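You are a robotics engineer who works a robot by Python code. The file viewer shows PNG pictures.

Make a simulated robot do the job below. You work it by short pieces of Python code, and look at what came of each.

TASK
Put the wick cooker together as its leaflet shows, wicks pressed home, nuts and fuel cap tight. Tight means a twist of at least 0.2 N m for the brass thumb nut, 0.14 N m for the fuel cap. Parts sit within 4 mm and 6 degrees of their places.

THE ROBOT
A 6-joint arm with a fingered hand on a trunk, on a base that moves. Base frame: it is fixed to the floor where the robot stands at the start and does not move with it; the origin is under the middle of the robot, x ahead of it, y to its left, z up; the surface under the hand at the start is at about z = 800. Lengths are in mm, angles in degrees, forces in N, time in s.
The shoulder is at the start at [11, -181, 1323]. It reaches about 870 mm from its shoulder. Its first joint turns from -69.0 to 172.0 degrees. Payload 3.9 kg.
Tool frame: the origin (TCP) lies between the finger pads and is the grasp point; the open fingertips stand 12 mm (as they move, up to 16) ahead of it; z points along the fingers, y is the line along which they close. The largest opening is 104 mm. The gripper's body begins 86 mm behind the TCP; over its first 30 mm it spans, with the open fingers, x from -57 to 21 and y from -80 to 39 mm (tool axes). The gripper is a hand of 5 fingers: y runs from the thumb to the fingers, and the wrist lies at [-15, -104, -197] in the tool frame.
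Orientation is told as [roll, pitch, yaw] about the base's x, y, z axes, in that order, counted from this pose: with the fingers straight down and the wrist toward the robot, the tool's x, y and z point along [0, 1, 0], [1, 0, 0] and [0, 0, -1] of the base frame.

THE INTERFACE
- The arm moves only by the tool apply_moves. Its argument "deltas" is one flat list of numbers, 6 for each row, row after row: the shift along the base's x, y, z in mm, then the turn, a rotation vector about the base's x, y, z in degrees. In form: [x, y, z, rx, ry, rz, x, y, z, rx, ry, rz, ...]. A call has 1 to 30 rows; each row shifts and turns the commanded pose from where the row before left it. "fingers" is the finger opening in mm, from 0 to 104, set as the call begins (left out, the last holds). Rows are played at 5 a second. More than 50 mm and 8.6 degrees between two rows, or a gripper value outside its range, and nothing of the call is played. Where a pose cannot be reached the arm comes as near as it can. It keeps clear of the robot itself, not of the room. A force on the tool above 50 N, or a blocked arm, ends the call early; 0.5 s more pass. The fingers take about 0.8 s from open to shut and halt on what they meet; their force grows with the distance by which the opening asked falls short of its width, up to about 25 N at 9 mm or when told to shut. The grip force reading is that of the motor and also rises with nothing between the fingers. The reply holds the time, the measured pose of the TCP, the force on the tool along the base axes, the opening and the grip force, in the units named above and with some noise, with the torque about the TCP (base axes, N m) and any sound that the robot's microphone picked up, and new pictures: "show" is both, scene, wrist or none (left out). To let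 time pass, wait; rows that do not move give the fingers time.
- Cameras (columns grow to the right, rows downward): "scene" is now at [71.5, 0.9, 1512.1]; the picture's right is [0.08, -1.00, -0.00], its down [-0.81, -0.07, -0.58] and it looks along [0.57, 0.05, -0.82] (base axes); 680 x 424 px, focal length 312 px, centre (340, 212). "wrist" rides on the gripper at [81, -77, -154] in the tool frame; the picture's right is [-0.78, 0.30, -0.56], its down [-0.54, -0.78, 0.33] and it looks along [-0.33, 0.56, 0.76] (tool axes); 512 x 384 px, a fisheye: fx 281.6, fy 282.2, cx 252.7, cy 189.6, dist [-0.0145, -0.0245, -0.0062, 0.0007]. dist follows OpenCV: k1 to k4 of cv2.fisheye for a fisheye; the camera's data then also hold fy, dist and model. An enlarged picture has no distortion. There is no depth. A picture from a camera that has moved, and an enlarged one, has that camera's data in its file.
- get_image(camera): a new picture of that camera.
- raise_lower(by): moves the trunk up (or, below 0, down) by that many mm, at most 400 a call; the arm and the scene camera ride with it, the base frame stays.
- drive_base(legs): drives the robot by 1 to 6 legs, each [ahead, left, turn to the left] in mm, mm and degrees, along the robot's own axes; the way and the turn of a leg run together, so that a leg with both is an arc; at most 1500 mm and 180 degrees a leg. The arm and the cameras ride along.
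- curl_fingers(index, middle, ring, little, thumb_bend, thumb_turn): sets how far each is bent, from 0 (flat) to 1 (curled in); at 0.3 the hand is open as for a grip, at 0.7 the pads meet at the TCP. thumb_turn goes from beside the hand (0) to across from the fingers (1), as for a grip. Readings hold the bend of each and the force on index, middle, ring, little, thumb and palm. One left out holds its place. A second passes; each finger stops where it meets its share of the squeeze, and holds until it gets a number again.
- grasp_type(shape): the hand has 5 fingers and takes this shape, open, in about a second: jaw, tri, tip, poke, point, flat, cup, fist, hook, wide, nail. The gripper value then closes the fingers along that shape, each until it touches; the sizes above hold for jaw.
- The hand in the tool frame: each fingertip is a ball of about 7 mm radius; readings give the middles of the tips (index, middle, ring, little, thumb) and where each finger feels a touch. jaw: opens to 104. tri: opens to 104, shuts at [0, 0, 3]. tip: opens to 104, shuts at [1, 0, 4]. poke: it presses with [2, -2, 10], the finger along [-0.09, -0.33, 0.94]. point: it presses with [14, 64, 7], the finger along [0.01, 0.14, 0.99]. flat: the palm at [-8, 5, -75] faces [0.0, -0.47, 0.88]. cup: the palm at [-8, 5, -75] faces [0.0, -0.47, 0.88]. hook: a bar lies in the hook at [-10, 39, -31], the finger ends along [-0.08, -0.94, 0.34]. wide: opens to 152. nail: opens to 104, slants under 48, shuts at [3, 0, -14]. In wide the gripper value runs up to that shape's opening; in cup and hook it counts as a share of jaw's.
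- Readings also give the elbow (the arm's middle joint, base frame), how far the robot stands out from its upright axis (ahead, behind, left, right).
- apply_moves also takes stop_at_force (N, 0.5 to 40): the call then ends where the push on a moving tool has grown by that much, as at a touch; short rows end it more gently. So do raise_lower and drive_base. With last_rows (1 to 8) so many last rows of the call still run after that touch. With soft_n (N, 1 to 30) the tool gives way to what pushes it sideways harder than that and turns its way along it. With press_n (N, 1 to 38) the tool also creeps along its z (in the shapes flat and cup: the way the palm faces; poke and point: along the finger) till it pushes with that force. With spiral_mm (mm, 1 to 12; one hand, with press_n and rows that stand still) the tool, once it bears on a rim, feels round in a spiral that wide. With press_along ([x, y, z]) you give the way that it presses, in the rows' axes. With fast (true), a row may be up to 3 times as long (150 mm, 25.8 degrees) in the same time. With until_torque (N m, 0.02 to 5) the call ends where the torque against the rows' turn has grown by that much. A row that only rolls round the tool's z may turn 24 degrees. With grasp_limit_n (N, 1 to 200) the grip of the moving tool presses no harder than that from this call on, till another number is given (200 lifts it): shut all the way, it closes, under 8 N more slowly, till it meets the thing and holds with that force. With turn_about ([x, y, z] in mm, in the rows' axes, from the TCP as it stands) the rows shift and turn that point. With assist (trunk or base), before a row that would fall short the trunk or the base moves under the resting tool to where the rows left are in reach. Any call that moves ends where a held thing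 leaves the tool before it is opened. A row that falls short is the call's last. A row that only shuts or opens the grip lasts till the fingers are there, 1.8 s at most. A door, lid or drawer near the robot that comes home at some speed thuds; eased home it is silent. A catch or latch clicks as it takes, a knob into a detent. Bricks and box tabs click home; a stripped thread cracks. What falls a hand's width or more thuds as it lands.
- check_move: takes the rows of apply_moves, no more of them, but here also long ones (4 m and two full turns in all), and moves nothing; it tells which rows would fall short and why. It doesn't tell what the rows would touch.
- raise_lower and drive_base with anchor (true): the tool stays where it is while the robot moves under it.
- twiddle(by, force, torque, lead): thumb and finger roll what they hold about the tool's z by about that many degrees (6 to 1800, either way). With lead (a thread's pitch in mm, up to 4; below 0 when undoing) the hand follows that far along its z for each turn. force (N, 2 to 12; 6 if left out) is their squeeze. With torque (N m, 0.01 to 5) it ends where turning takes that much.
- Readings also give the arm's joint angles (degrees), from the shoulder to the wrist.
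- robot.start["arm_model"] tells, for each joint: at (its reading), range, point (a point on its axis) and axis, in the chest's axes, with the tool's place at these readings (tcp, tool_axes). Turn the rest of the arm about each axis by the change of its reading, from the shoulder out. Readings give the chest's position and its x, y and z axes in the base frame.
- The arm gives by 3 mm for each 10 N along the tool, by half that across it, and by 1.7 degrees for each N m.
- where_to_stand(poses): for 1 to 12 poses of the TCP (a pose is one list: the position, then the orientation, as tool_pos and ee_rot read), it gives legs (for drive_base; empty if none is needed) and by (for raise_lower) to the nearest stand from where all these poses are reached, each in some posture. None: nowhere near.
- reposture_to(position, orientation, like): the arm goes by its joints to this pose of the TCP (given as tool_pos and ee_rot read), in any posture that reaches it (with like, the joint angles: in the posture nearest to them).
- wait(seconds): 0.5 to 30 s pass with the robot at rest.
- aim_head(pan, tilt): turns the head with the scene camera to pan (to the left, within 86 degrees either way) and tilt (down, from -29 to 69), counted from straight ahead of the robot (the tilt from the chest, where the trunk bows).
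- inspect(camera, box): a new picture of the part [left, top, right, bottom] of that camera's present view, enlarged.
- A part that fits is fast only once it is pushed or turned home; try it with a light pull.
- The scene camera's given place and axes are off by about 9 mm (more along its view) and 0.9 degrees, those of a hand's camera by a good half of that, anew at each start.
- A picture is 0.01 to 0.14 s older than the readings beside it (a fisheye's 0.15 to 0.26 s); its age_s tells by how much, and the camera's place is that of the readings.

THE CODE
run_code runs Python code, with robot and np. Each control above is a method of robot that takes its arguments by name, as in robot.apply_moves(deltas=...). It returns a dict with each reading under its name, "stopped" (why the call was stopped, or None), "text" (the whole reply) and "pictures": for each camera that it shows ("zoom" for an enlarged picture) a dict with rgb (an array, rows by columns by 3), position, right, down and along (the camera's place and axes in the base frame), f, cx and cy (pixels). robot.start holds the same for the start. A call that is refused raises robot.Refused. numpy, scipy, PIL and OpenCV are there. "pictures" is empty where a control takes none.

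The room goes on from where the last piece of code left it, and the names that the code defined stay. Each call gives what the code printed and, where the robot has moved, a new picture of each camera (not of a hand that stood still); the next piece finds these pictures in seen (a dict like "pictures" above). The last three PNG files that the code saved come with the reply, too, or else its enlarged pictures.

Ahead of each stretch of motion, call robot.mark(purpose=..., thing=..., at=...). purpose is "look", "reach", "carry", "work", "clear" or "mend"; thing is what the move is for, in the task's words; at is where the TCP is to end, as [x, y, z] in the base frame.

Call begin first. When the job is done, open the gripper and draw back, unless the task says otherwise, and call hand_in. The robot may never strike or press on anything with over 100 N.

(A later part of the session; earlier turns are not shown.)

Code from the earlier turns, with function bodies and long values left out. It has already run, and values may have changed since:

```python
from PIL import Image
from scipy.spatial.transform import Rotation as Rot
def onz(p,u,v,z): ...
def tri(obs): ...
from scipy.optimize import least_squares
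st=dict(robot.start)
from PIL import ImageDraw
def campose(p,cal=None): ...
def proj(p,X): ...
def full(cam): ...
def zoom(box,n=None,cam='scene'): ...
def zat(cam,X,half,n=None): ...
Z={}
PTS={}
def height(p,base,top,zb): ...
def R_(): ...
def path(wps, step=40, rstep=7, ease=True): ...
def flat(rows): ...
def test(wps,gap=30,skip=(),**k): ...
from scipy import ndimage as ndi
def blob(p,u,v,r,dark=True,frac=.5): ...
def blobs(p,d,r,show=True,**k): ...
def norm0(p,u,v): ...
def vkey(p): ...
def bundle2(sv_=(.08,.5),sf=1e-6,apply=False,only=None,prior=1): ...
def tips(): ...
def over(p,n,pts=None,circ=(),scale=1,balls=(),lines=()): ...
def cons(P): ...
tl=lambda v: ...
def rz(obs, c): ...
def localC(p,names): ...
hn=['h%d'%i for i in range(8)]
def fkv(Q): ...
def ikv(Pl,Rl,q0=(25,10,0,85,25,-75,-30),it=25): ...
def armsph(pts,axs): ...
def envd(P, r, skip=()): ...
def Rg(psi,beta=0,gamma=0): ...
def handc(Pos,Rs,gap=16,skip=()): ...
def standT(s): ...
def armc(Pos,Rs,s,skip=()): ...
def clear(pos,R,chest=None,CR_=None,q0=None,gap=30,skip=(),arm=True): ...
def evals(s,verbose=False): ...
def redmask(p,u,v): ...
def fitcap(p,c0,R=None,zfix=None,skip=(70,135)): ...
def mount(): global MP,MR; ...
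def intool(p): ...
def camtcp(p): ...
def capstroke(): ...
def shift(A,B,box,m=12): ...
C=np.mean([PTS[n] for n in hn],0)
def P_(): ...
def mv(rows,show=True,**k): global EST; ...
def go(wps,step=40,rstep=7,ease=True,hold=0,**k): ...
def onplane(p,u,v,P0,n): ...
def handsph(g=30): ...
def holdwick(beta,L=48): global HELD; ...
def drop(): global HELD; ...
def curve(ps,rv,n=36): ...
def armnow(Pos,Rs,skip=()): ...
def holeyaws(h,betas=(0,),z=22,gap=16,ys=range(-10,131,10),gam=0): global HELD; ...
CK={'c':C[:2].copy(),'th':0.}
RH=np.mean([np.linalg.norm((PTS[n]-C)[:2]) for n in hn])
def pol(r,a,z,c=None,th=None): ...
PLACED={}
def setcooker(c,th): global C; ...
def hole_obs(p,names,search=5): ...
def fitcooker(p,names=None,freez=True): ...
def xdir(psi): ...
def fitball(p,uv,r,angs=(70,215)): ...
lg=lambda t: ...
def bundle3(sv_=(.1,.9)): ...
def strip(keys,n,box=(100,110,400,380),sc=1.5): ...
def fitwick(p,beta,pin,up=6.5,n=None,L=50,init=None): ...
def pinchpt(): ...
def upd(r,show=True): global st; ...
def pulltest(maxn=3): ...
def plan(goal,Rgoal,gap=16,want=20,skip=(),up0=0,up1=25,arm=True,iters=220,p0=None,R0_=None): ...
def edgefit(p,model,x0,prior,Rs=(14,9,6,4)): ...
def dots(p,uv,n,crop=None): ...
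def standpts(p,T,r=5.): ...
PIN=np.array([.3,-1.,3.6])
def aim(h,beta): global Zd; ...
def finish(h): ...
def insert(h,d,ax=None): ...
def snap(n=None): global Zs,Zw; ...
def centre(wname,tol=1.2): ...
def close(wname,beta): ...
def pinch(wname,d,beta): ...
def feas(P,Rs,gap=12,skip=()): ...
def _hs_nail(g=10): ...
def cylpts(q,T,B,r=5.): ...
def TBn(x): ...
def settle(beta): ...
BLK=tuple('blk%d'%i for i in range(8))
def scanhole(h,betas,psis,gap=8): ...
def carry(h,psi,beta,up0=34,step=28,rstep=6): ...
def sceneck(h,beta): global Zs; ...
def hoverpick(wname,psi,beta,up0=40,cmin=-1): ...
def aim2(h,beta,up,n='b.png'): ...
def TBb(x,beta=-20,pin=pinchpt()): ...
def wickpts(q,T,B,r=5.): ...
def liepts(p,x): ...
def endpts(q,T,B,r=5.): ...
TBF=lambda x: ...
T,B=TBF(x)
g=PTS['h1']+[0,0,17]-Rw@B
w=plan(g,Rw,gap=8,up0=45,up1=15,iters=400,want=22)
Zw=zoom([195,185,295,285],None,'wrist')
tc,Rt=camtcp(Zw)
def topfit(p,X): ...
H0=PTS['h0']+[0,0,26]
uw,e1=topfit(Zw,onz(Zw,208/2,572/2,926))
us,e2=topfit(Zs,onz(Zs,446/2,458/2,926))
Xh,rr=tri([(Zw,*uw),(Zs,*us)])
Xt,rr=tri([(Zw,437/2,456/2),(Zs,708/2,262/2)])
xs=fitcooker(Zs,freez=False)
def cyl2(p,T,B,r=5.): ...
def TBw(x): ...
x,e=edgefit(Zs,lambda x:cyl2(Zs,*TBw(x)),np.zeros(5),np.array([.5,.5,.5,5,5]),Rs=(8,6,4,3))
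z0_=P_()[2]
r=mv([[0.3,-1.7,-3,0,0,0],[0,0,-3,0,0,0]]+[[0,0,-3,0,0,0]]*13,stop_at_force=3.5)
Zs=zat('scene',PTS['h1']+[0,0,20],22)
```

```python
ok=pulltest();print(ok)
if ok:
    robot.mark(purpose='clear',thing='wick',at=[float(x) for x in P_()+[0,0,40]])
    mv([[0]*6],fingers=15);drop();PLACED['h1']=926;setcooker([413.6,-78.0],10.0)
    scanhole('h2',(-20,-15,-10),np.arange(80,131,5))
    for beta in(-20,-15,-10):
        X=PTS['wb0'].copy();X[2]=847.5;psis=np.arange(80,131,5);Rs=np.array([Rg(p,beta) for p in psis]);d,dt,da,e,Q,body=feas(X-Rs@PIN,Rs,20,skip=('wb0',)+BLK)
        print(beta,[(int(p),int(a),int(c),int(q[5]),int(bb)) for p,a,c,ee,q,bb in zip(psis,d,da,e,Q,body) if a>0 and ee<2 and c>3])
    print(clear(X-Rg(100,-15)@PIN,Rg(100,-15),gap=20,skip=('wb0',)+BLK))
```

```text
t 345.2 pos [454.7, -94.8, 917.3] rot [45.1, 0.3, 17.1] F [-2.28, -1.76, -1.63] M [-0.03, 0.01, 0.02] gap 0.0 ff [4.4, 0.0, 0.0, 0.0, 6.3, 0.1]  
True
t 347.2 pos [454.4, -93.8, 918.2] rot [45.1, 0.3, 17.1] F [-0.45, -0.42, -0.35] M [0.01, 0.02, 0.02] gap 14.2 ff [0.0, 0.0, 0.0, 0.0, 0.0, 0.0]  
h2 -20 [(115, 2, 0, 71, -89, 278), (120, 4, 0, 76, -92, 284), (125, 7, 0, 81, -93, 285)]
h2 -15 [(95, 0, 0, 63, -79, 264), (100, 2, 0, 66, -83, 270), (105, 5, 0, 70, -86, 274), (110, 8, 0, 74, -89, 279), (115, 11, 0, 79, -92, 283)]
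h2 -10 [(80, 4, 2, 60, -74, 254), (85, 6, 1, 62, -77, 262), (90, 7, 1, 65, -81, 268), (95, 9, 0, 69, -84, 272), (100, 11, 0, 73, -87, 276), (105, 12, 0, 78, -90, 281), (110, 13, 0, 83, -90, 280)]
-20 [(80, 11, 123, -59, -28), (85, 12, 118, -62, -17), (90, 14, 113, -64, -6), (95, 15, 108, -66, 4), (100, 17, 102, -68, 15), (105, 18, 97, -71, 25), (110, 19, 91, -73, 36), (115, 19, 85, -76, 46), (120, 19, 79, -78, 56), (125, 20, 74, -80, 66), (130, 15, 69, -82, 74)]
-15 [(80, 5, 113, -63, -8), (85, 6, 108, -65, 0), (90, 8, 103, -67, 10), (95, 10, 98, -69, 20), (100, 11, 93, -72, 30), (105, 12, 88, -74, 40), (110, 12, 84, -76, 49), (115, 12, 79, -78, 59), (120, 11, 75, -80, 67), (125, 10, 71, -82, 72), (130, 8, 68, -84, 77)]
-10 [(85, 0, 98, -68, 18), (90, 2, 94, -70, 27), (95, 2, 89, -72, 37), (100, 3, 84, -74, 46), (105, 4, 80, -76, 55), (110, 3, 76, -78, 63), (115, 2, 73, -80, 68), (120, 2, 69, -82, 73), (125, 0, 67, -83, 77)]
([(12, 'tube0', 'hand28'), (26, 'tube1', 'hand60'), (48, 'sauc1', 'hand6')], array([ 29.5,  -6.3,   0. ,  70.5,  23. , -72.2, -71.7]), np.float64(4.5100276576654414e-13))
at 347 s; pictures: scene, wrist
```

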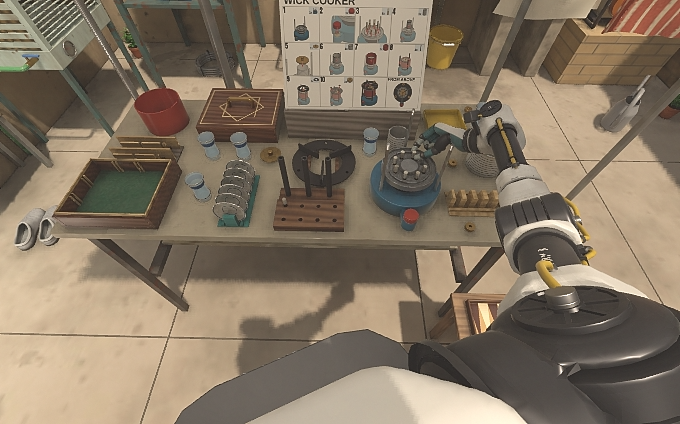

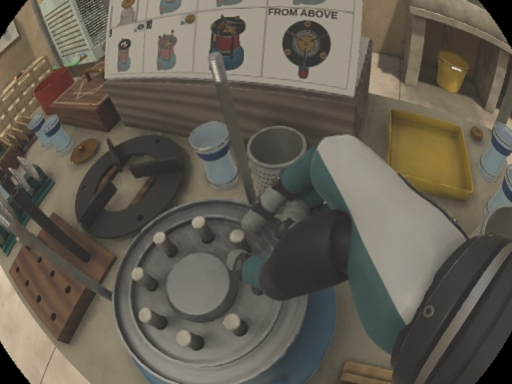

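```python
Z['v_inner']=zat('wrist',[572,-41,850],45);Z['v_spr']=zat('wrist',[482,352,810],28);Z['v_nut3']=zat('wrist',[840,-286,805],28);Z['v_plate']=zat('wrist',[477,180,815],70);Z['v_red']=zat('wrist',[580,770,850],28)
Z['s_inner']=zat('scene',[572,-41,850],28);Z['s_spr']=zat('scene',[482,352,810],18);Z['s_plate']=zat('scene',[477,180,815],32);Z['s_red']=zat('scene',[580,770,850],36)
L=zoom([280,0,430,112],'a.png','scene')
def tile(ps,n,h=424):
    ims=[Image.fromarray(np.clip(p['rgb']*1.3,0,255).astype(np.uint8)) for p in ps];ims=[i.resize((round(i.size[0]*h/i.size[1]),h)) for i in ims]
    Image.fromarray(np.hstack([np.array(i) for i in ims])).save(n)
tile([Z['v_inner'],Z['v_spr'],Z['v_nut3']],'b.png',512);tile([Z['s_spr'],Z['s_red']],'c.png')
Image.open('a.png').resize((1136,848),Image.BICUBIC).save('a.png')
```

```text
at 347 s; pictures: b.png, c.png, a.png
```

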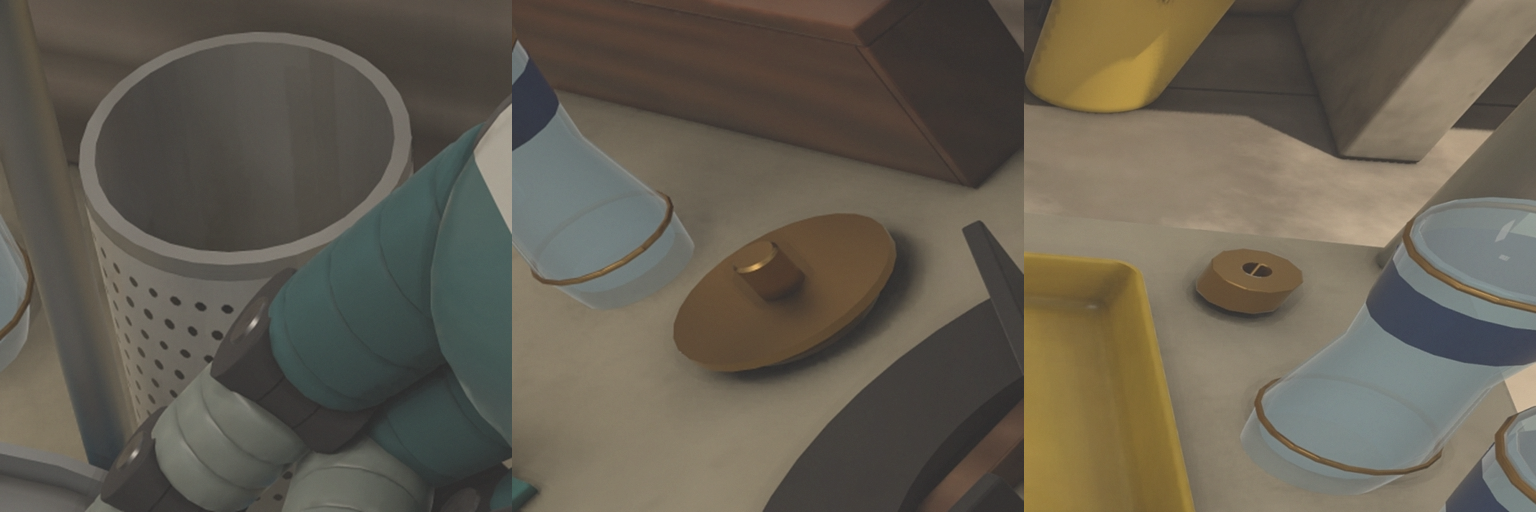

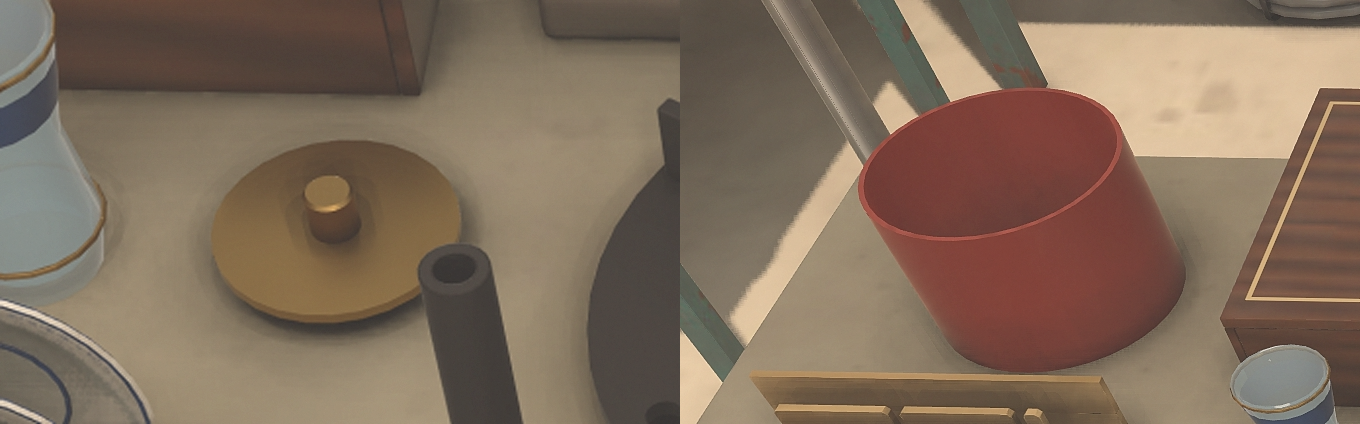

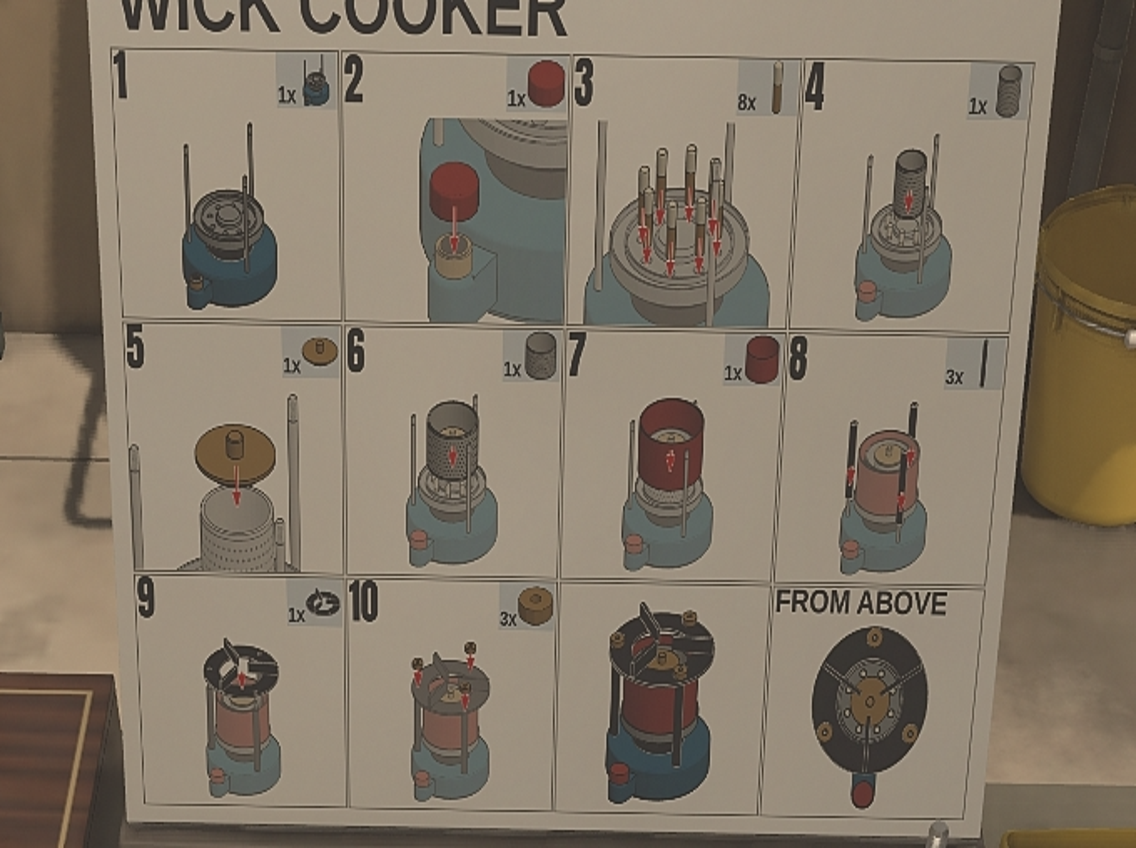

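```python
WBOX=[182,188,282,288]
Rw=Rg(108,-15);X=PTS['wb0'].copy();X[2]=855;g=X-[0,0,6.5]-Rw@PIN
robot.mark(purpose='reach',thing='wick',at=[float(v) for v in g])
w=plan(g+[0,0,21],Rw,gap=17,up0=45,up1=20,iters=400);ok,c=test(w,gap=16,step=42,rstep=7.5)
if ok and c>=0:
    rows,_=path(w,42,7.5);mv(rows[:4]);mv(np.r_[rows[4:],np.zeros((2,6))],fingers=20);snap('hwb0')
    x,e=edgefit(Zw,lambda x:standpts(Zw,X+[x[0],x[1],0]),[0,0],2.,Rs=(20,14,9,6,4));tc,Rt=camtcp(Zw);Xs=X+[x[0],x[1],0]
    dots(Zw,standpts(Zw,Xs)[0],'a.png',(50,200,850,800));d=Xs-[0,0,6.5]-(tc+Rt@PIN);print('offset',x,'res',round(e,2),'move',d,'tcp',tc,P_())
```

```text
plan [([454.0, -95.0, 963.0], [45.0, 0.0, 17.0]), ([391.0, -48.0, 1092.0], [27.0, -11.0, 46.0]), ([276.0, 235.0, 907.0], [-14.0, -1.0, 106.0]), ([278.0, 242.0, 893.0], [-15.0, 0.0, 108.0]), ([278.0, 242.0, 873.0], [-15.0, 0.0, 108.0])]
18 rows; every row is in reach ; clear [(6, 'h1', 'hand0'), (9, 'wb0', 'hand31'), (13, 'tube0', 'hand29'), (18, 'boss', 'hand31')] q [ 32.  -5.   0.  71.  27. -79. -77.]
t 349.2 pos [429.5, -77.3, 1049.2] rot [38.7, -5.2, 28.0] F [-0.8, -0.8, 0.3] M [-0.03, -0.02, -0.03] gap 14.2 ff [0.0, 0.1, 0.0, 0.0, 0.1, 0.0]  
t 352.4 pos [278.1, 241.5, 873.8] rot [-15.2, 0.1, 108.4] F [-0.17, 0.06, 0.11] M [-0.02, 0.0, -0.02] gap 17.7 ff [0.0, 0.0, 0.0, 0.1, 0.0, 0.1]  
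offset [1.8 1.5] res 1.01 move [  1.1   0.7 -22.6] tcp [279.1 243.  874.6] [278.3 242.2 873.4]
at 352 s; pictures: scene, wrist, a.png
```

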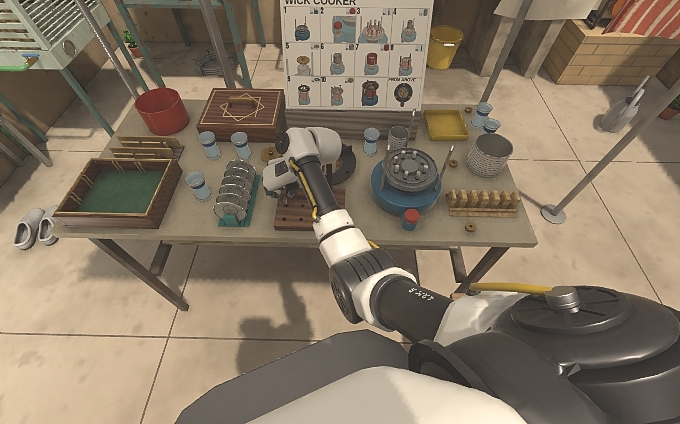

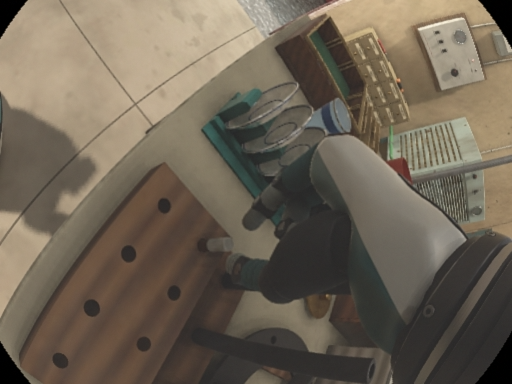

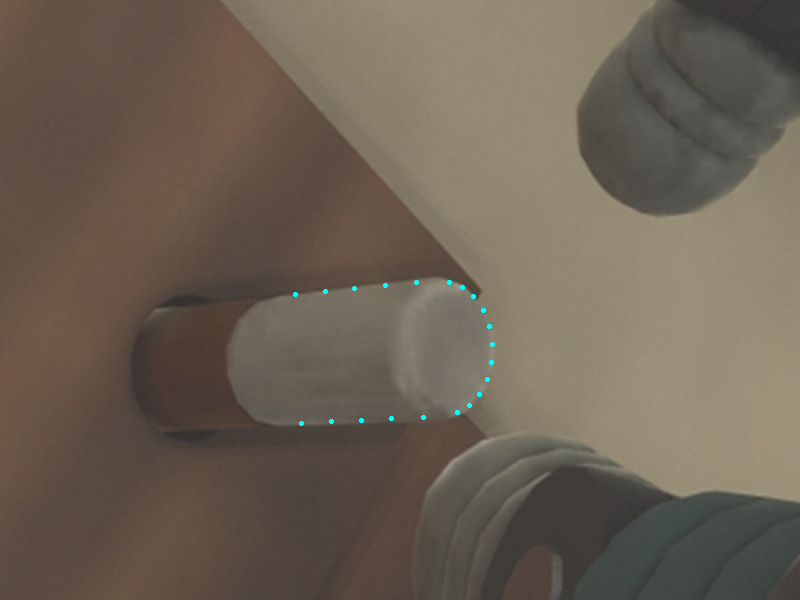

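```python
Z['w_spr2']=zat('wrist',[482,352,810],30)
ok=pinch('wb0',d+[0,0,-1.0],-15);print(ok)
if ok:
    robot.mark(purpose='carry',thing='wick',at=[float(v) for v in PTS['h2']+[0,0,20]]);print(settle(-15),st.get('touch'))
```

```text
t 353.5 pos [279.1, 244.0, 849.2] rot [-15.2, 0.0, 108.3] F [0.36, -0.31, 0.17] M [-0.02, 0.01, 0.0] gap 17.7 ff [0.0, 0.0, 0.0, 0.1, 0.0, 0.1]  
low offset x,y 1.3 -1.3 res 0.53 z 849.2
t 354.2 pos [279.0, 244.2, 849.3] rot [-15.2, 0.0, 108.3] F [-0.07, -0.27, -0.15] M [-0.01, 0.0, -0.02] gap 17.7 ff [0.1, 0.0, 0.0, 0.0, 0.0, 0.1]  
low offset x,y 0.2 -1.1 res 0.55 z 849.4
t 355.6 pos [279.3, 243.7, 849.3] rot [-15.2, 0.0, 108.3] F [-0.21, -0.28, 0.12] M [0.03, -0.03, -0.02] gap 3.4 ff [6.2, 0.0, 0.0, 0.0, 6.1, 0.0]  
[[0.8, 9.7, 3.8], [0.4, -10.9, 2.8]] [[0.5, 4.7, 3.3], None, None, None, [0.3, -5.2, 3.2]]
True
t 356.8 pos [278.4, 242.6, 857.6] rot [-15.2, 0.0, 108.3] F [-0.36, 0.37, 0.19] M [0.08, 0.01, -0.03] gap 3.4 ff [6.2, 0.0, 0.0, 0.0, 6.1, 0.0]  
wick T [-0.  -0.4 -8.4] B [11.8 -3.  40.1] x [ 2.5 -0.8  4.3 -1.  -2.3] med res 1.08
gap 3.4 pin [ 0.4 -0.2  3.7] grip below apex 11.8 [[0.8, 9.7, 3.8], [0.4, -10.9, 2.8]]
True [[0.6, 4.7, 4.6], None, None, None, [0.2, -5.0, 3.7]]
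at 357 s; pictures: scene, wrist, a.png, b.png
```

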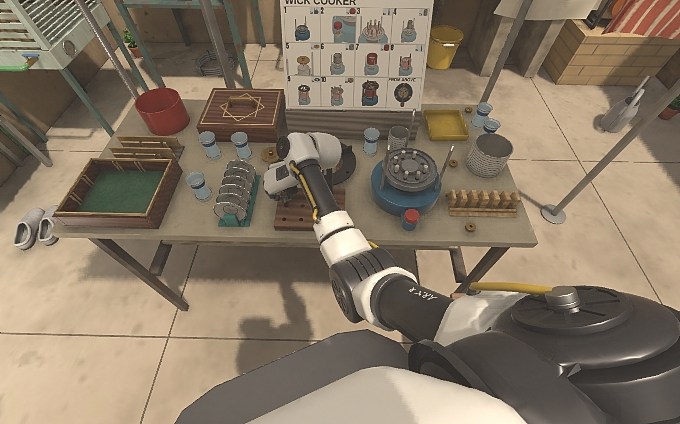

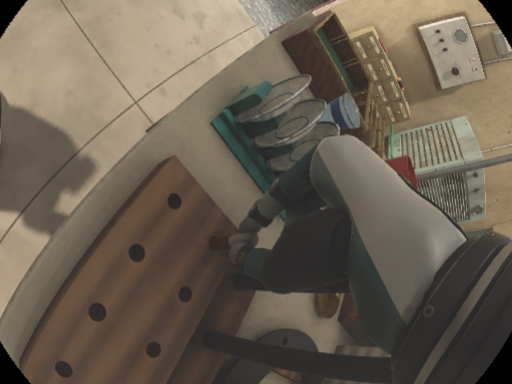

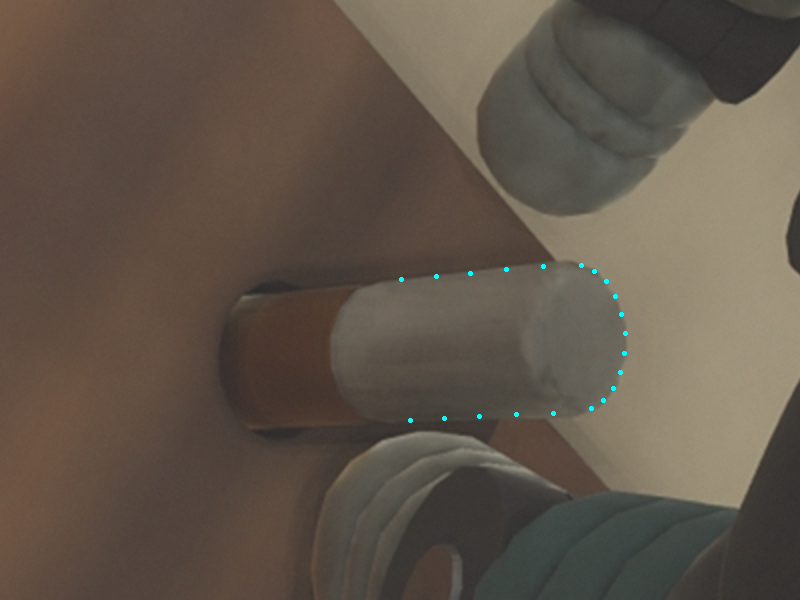

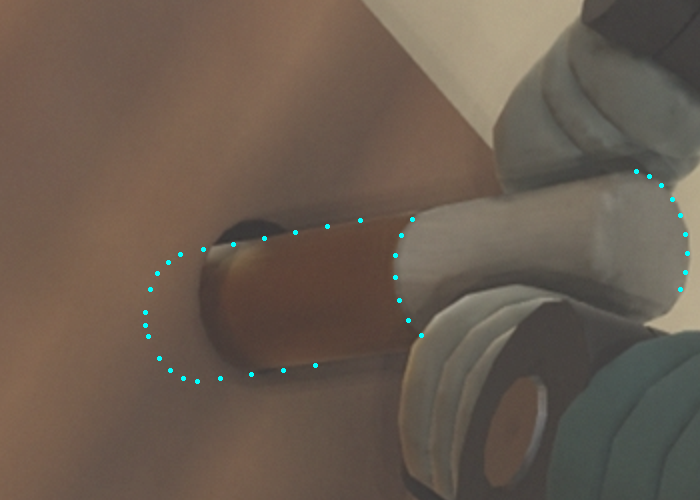

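```python
Rw=Rg(112,-15);g=PTS['h2']+[0,0,41+16]-Rw@PIN
w=plan(g,Rw,gap=8,up0=32,up1=25,iters=400);ok,c=test(w,gap=8,step=28,rstep=6,skip=BLK)
if ok and c>3:
    r=go(w,hold=2,step=28,rstep=6)
    snap();Zd=zat('wrist',C,95);Zs=zat('scene',PTS['h2']+[0,0,30],22)
    T,B=fitwick(Zw,-15,pinchpt(),up=9.5,n='b.png');tc,Rt=camtcp(Zw);print('tip',tc+Rt@B,'top',tc+Rt@T,PTS['h2'])
    over(Zs,'a.png',{'T':tc+Rt@T,'B':tc+Rt@B,'h2':PTS['h2']},scale=2);over(Zd,'c.png',{k:PTS[k] for k in hn})
```

```text
plan [([279.0, 243.0, 889.0], [-15.0, 0.0, 108.0]), ([278.0, 229.0, 905.0], [-15.0, -0.0, 112.0]), ([333.0, -38.0, 1015.0], [-15.0, 0.0, 109.0]), ([435.0, -112.0, 986.0], [-15.0, -0.0, 112.0]), ([435.0, -112.0, 961.0], [-15.0, -0.0, 112.0])]
20 rows; every row is in reach ; clear [(6, 'burner', 'hand66'), (11, 'boss', 'hand66'), (13, 'tube0', 'hand30'), (14, 'tube0', 'hand29')] q [  45.   40.    0.   49.   67.  -95. -104.]
t 362.0 pos [434.0, -113.0, 959.6] rot [-14.9, -0.1, 111.9] F [0.03, 0.05, -0.08] M [-0.03, 0.02, 0.03] gap 3.5 ff [6.0, 0.1, 0.0, 0.0, 6.1, 0.0]  
wick T [-1.6  0.8 -6.3] B [11.8 -3.7 41.7] x [ 0.7 -0.   0.8  0.4 -4. ] med res 0.99
tip [ 435.7 -115.4  918. ] top [ 434.6 -111.3  967.8] [ 435.7 -112.6  900. ]
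at 362 s; pictures: scene, wrist, b.png, a.png, c.png
```

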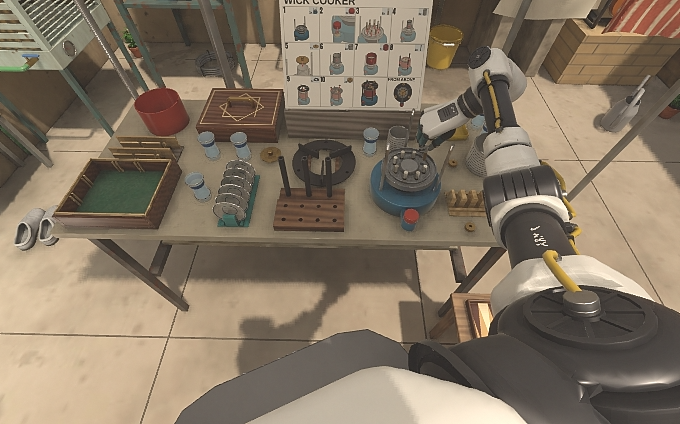

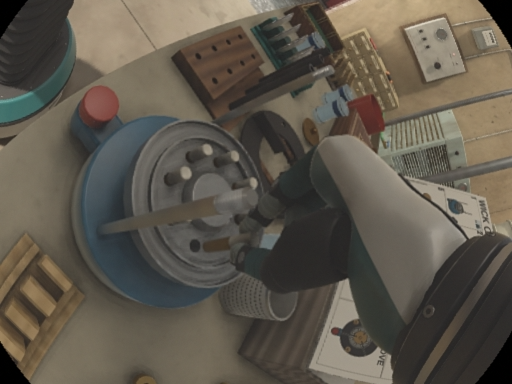

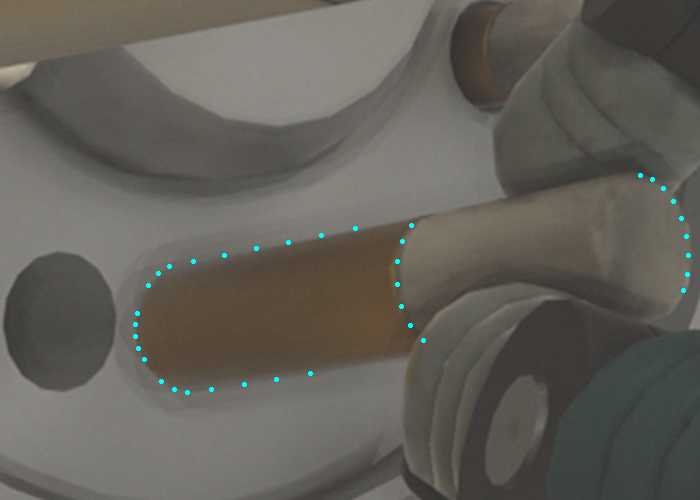

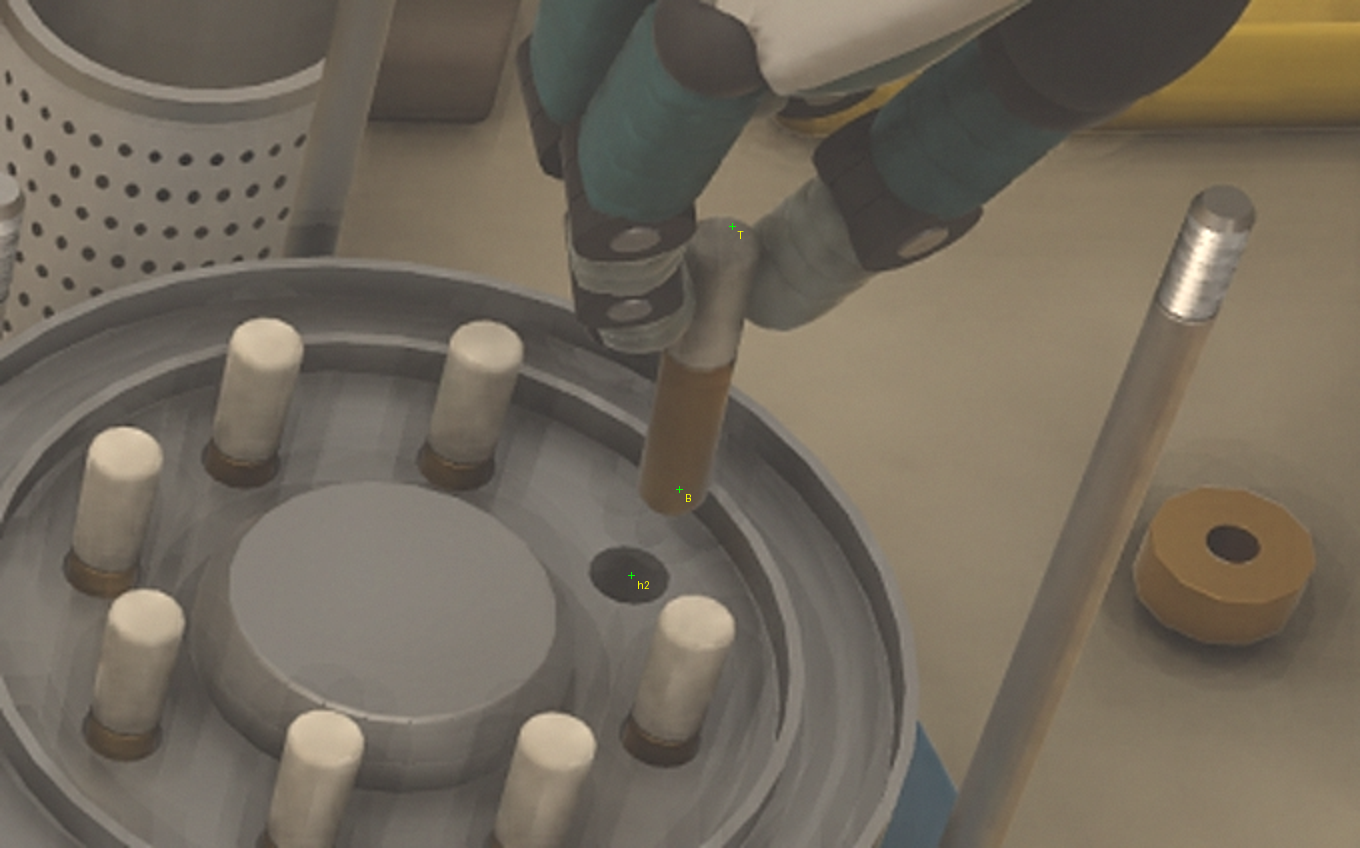

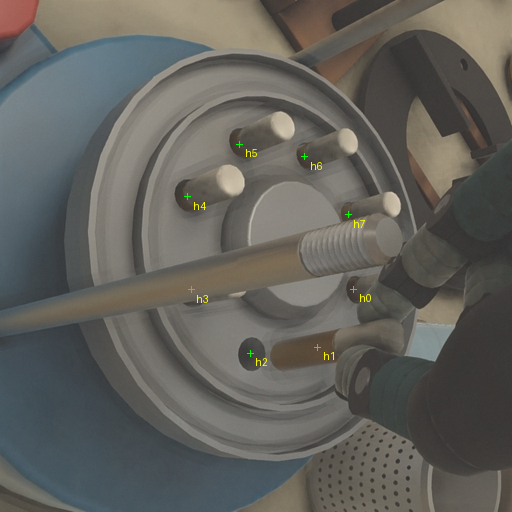

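```python
d=np.array([0.1,2.3,-18.]);ax=Rt@(B-T)/50;print(np.degrees(ax));axu=ax*[.75,.75,1]
rv=np.cross(axu,[0,0,-1.])*.85;R2=Rot.from_rotvec(rv).as_matrix()@R_();c=clear(P_()+[0,-1,-44],R2,gap=8,skip=('burner','boss'));print(c[0])
if c[0][0][0]>5:
    hd=insert('h2',d,axu);print(hd,st.get('touch'))
    if hd and 'snap' in str(hd):
        ok=pulltest();print(ok)
        if ok:
            robot.mark(purpose='clear',thing='wick',at=[float(x) for x in P_()+[0,0,40]])
            mv([[0]*6],fingers=16);drop();PLACED['h2']=926;setcooker(CK['c'],CK['th'])
```

```text
[  1.2  -4.8 -57.1]
[(9, 'rodR', 'hand44'), (9, 'tank', 'hand66'), (15, 'h1', 'hand0')]
t 365.5 pos [437.1, -113.3, 920.3] rot [-15.3, -3.5, 112.1] F [-1.8, 0.3, 1.6] M [0.01, 0.04, 0.0] gap 2.4 ff [6.6, 0.0, 0.0, 0.0, 5.5, 0.0] STOP stopped in row 15: the force on the tool changed by as much as was ask HEARD snap
depth 21.7
snap [[1.6, 4.4, 4.0], None, None, None, [0.7, -4.8, 4.6]]
t 366.4 pos [436.2, -112.9, 919.2] rot [-15.4, -3.4, 112.0] F [-1.2, 0.9, -1.29] M [-0.02, 0.02, -0.01] gap 2.4 ff [6.3, 0.0, 0.1, 0.1, 5.0, 0.0]  
True
t 368.3 pos [435.5, -113.7, 920.4] rot [-15.4, -3.4, 112.0] F [-0.35, -0.14, -0.11] M [-0.02, 0.0, -0.03] gap 15.4 ff [1.2, 0.0, 0.1, 0.0, 0.0, 0.0]
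at 368 s; pictures: scene, wrist
```

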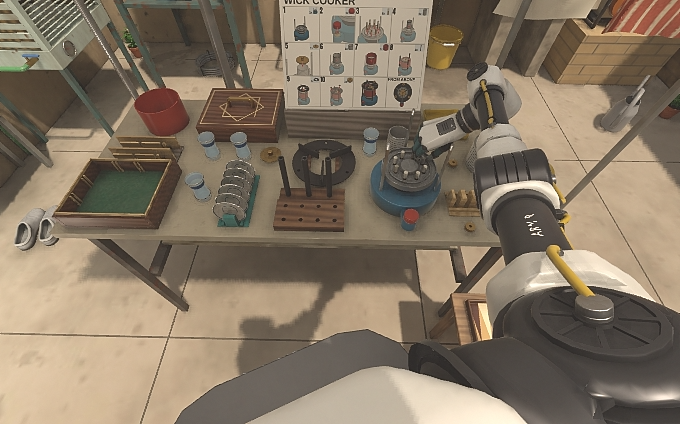

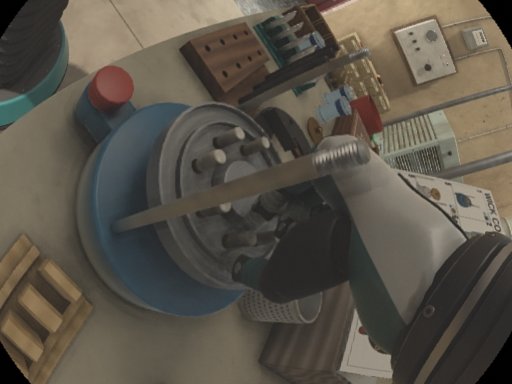

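```python
def circpts(p,c,r,a0=0,a1=360,n=36,tilt=(0,0)):
    t=np.radians(np.linspace(a0,a1,n,endpoint=(a1-a0)<360));D=np.c_[np.cos(t),np.sin(t),np.cos(t)*tilt[0]+np.sin(t)*tilt[1]];Q=np.array(c)+r*D
    uv=proj(p,Q);tg=proj(p,np.array(c)+r*np.c_[np.cos(t+.01),np.sin(t+.01),np.cos(t+.01)*tilt[0]+np.sin(t+.01)*tilt[1]])-uv;nn=np.c_[tg[:,1],-tg[:,0]];return uv,nn/np.linalg.norm(nn,axis=1)[:,None]
def edges(p,uv,nn,R_s):
    if '_g' not in p:
        g=ndi.gaussian_filter(p['rgb'].astype(float),(.8,.8,0));p['_g']=np.dstack([g.mean(2)*.8,g[...,0]-g[...,2],g[...,0]-g[...,1]])
    g=p['_g'];rr=np.linspace(-R_s,R_s,int(6*R_s)+1);E=[]
    for u,m in zip(uv,nn):
        Q=u+rr[:,None]*m;v=np.array([ndi.map_coordinates(g[...,c],Q[:,::-1].T,order=1,mode='nearest') for c in range(3)]);E.append(Q[np.linalg.norm(np.gradient(v,axis=1),axis=0).argmax()])
    return np.array(E)
def multifit(items,x0,prior,Rs=(10,6,4,3)):
    # items: list of (picture, model(x)->uv,n)
    x=np.array(x0,float);x0=x.copy()
    for R_s in Rs:
        EN=[]
        for p,m in items:
            uv,nn=m(x);EN.append((edges(p,uv,nn,R_s),nn))
        f=lambda x:np.r_[np.concatenate([((m(x)[0]-E)*nn).sum(1) for (p,m),(E,nn) in zip(items,EN)]),(x-x0)/np.array(prior)]
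        s=least_squares(f,x,loss='cauchy',f_scale=1.0);x=s.x
    return x,np.median(np.abs(s.fun[:-len(x)]))
def show(items,x,n,h=600):
    ims=[];seenp=[]
    for p,m in items:
        if not any(p is q for q in seenp): seenp.append(p);ims.append(Image.fromarray(np.clip(p['rgb']*1.35,0,255).astype(np.uint8)).resize((round(p['rgb'].shape[1]*h/p['rgb'].shape[0]),h),Image.BICUBIC))
        im=ims[[p is q for q in seenp].index(True)];s=h/p['rgb'].shape[0];dr=ImageDraw.Draw(im)
        for u,v in (m(x)[0]+.5)*s-.5: dr.ellipse([u-1.2,v-1.2,u+1.2,v+1.2],fill=(0,255,255))
    Image.fromarray(np.hstack([np.array(i) for i in ims])).save(n)
a,b=Z['v_inner'],Z['s_inner']
it=[(a,lambda x:circpts(a,x[:3],x[3],-60,190)),(b,lambda x:circpts(b,x[:3],x[3],-90,120)),(a,lambda x:circpts(a,x[:3],x[4],-60,190)),(b,lambda x:circpts(b,x[:3],x[4],-90,160))]
x,e=multifit(it,[572,-41,884,28,25.5],[5,5,5,2,2],Rs=(6,4,3,2));print(x,e);show(it,x,'a.png');xin=x
Zg=zat('scene',[570,25,860],36);over(Zg,'b.png',{},scale=2);Zl=zat('wrist',[640,-100,850],90);over(Zl,'c.png',{},scale=2)
```

```text
[572.9 -41.7 883.5  28.3  28.3] 0.3428324171823371
at 368 s; pictures: a.png, b.png, c.png
```

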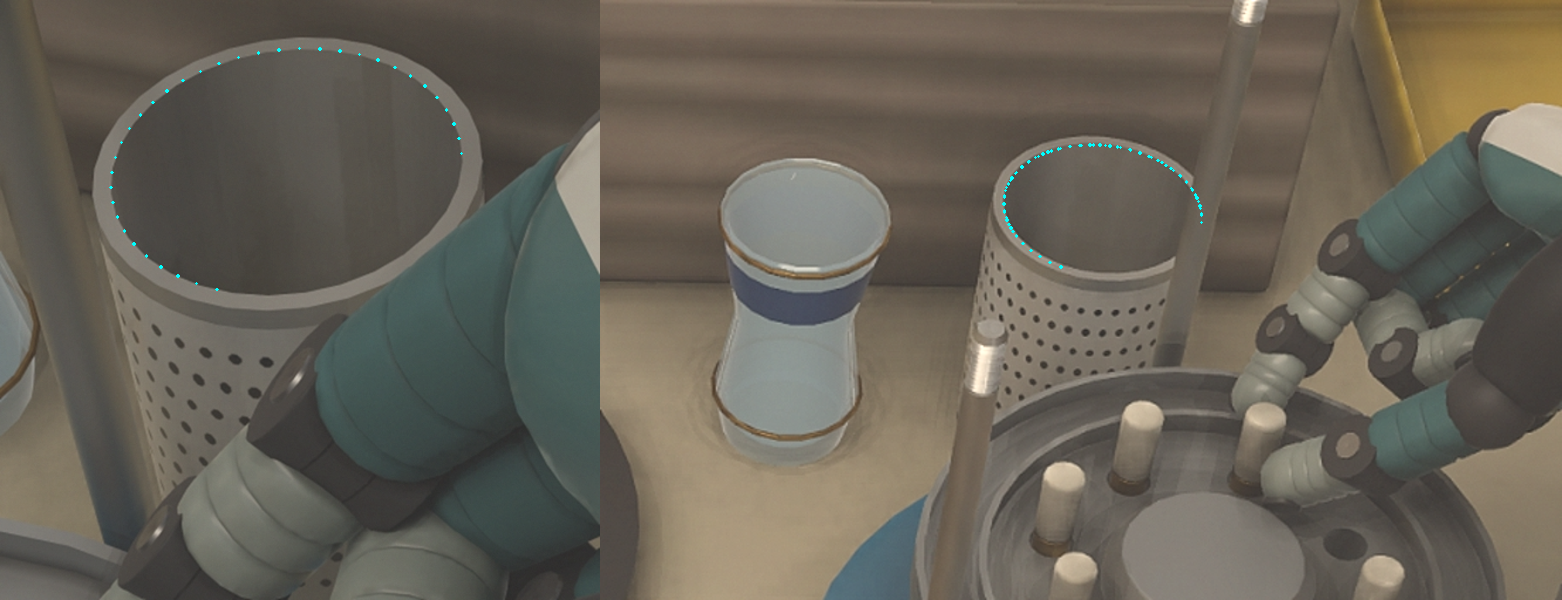

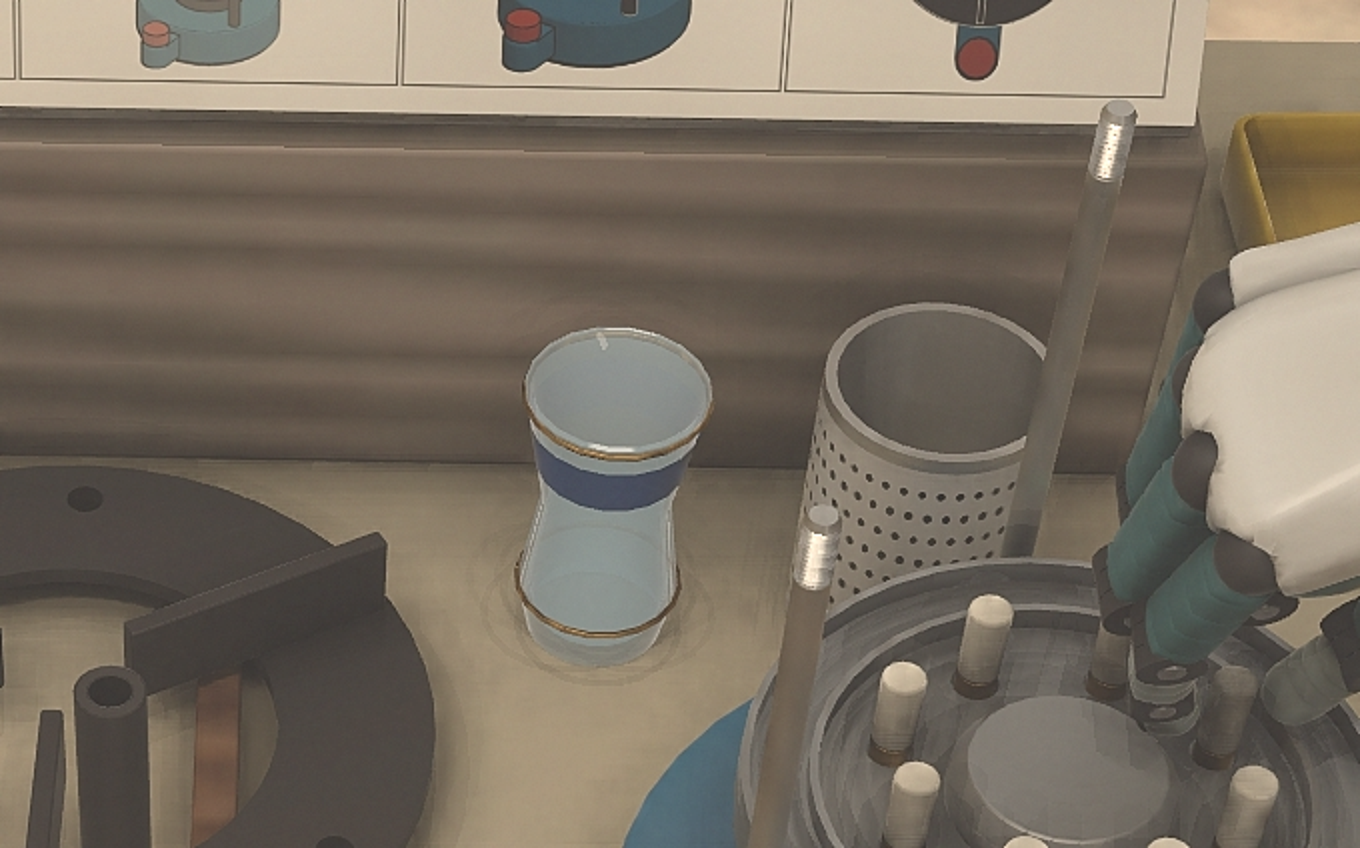

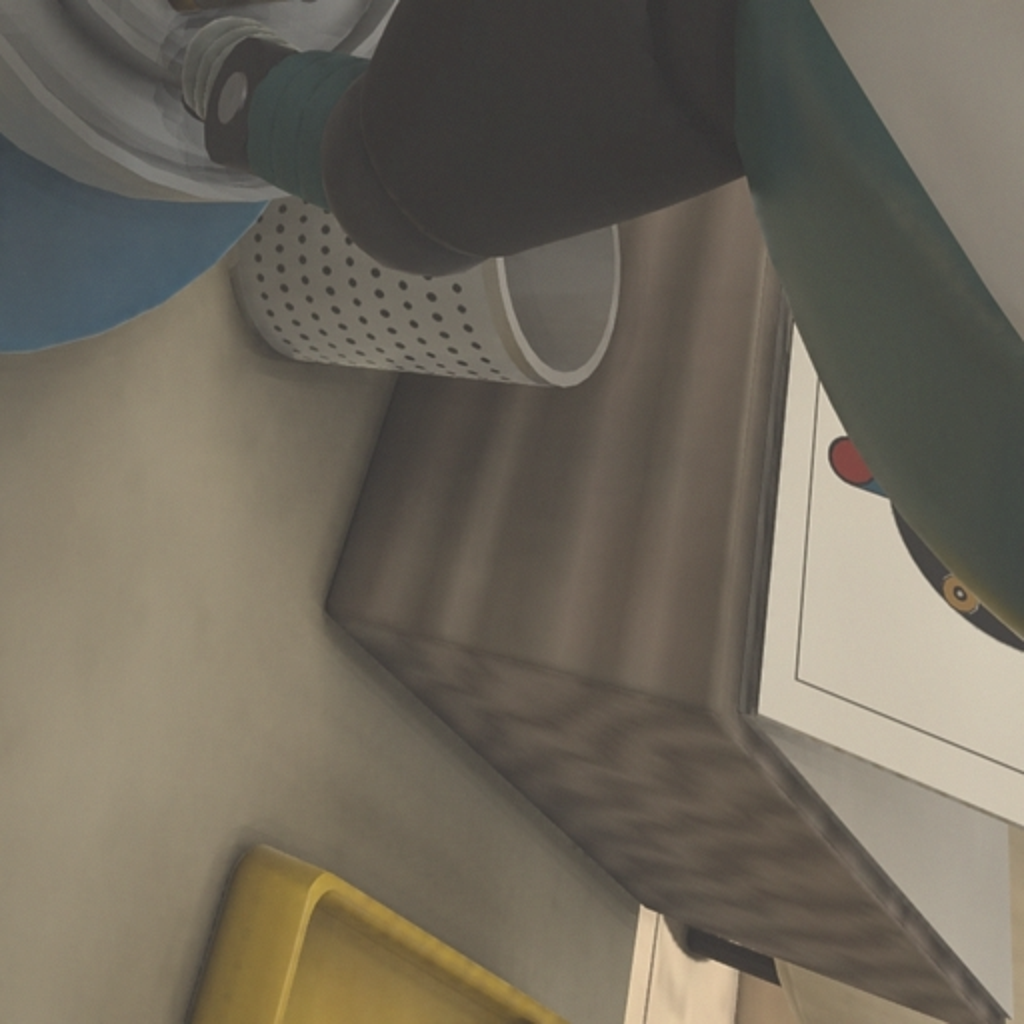

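```python
print('box corner',onz(Zl,328/2,608/2,800.3),onz(Zg,1120/2,475/2,800.3),onz(Zg,10/2,457/2,800.3))
print('box top',tri([(Zl,735/2,725/2),(Zg,1203/2,158/2)]),'leaf corner',tri([(Zl,757/2,712/2),(Zg,1194/2,124/2)]))
gb=onz(Zg,597/2,625/2,800.3);print('glass base',gb,height(Zg,gb[:2],618/2,390/2) if 0 else '')
for z in(870,880,890,900): print(z,onz(Zg,618/2,392/2,z),np.linalg.norm(onz(Zg,525/2,392/2,z)-onz(Zg,712/2,392/2,z))/2)
ps=full('scene');over(ps,'a.png',{},scale=2)
it=[(a,lambda x:circpts(a,x[:3],x[3],-60,100)),(b,lambda x:circpts(b,x[:3],x[3],-30,90))]
x,e=multifit(it,[*xin[:3],31],[.2,.2,.2,2],Rs=(3,2));print(x,e)
```

```text
box corner [646.2 -98.  800.3] [643.2 -99.7 800.3] [589.5 216.3 800.3]
box top (array([ 641.9, -100.3,  913.2]), array([1.9, 1.9])) leaf corner (array([646.7, -95.7, 917.3]), array([0.2, 0.2]))
glass base [553.7  40.5 800.3] 
870 [569.1  42.7 870. ] 24.862453638202815
880 [557.3  42.1 880. ] 24.48278830931215
890 [545.6  41.5 890. ] 24.103122980421485
900 [533.9  40.8 900. ] 23.723457651530833
[573.  -41.6 883.3  31.5] 0.6315911588581922
at 368 s; pictures: a.png
```

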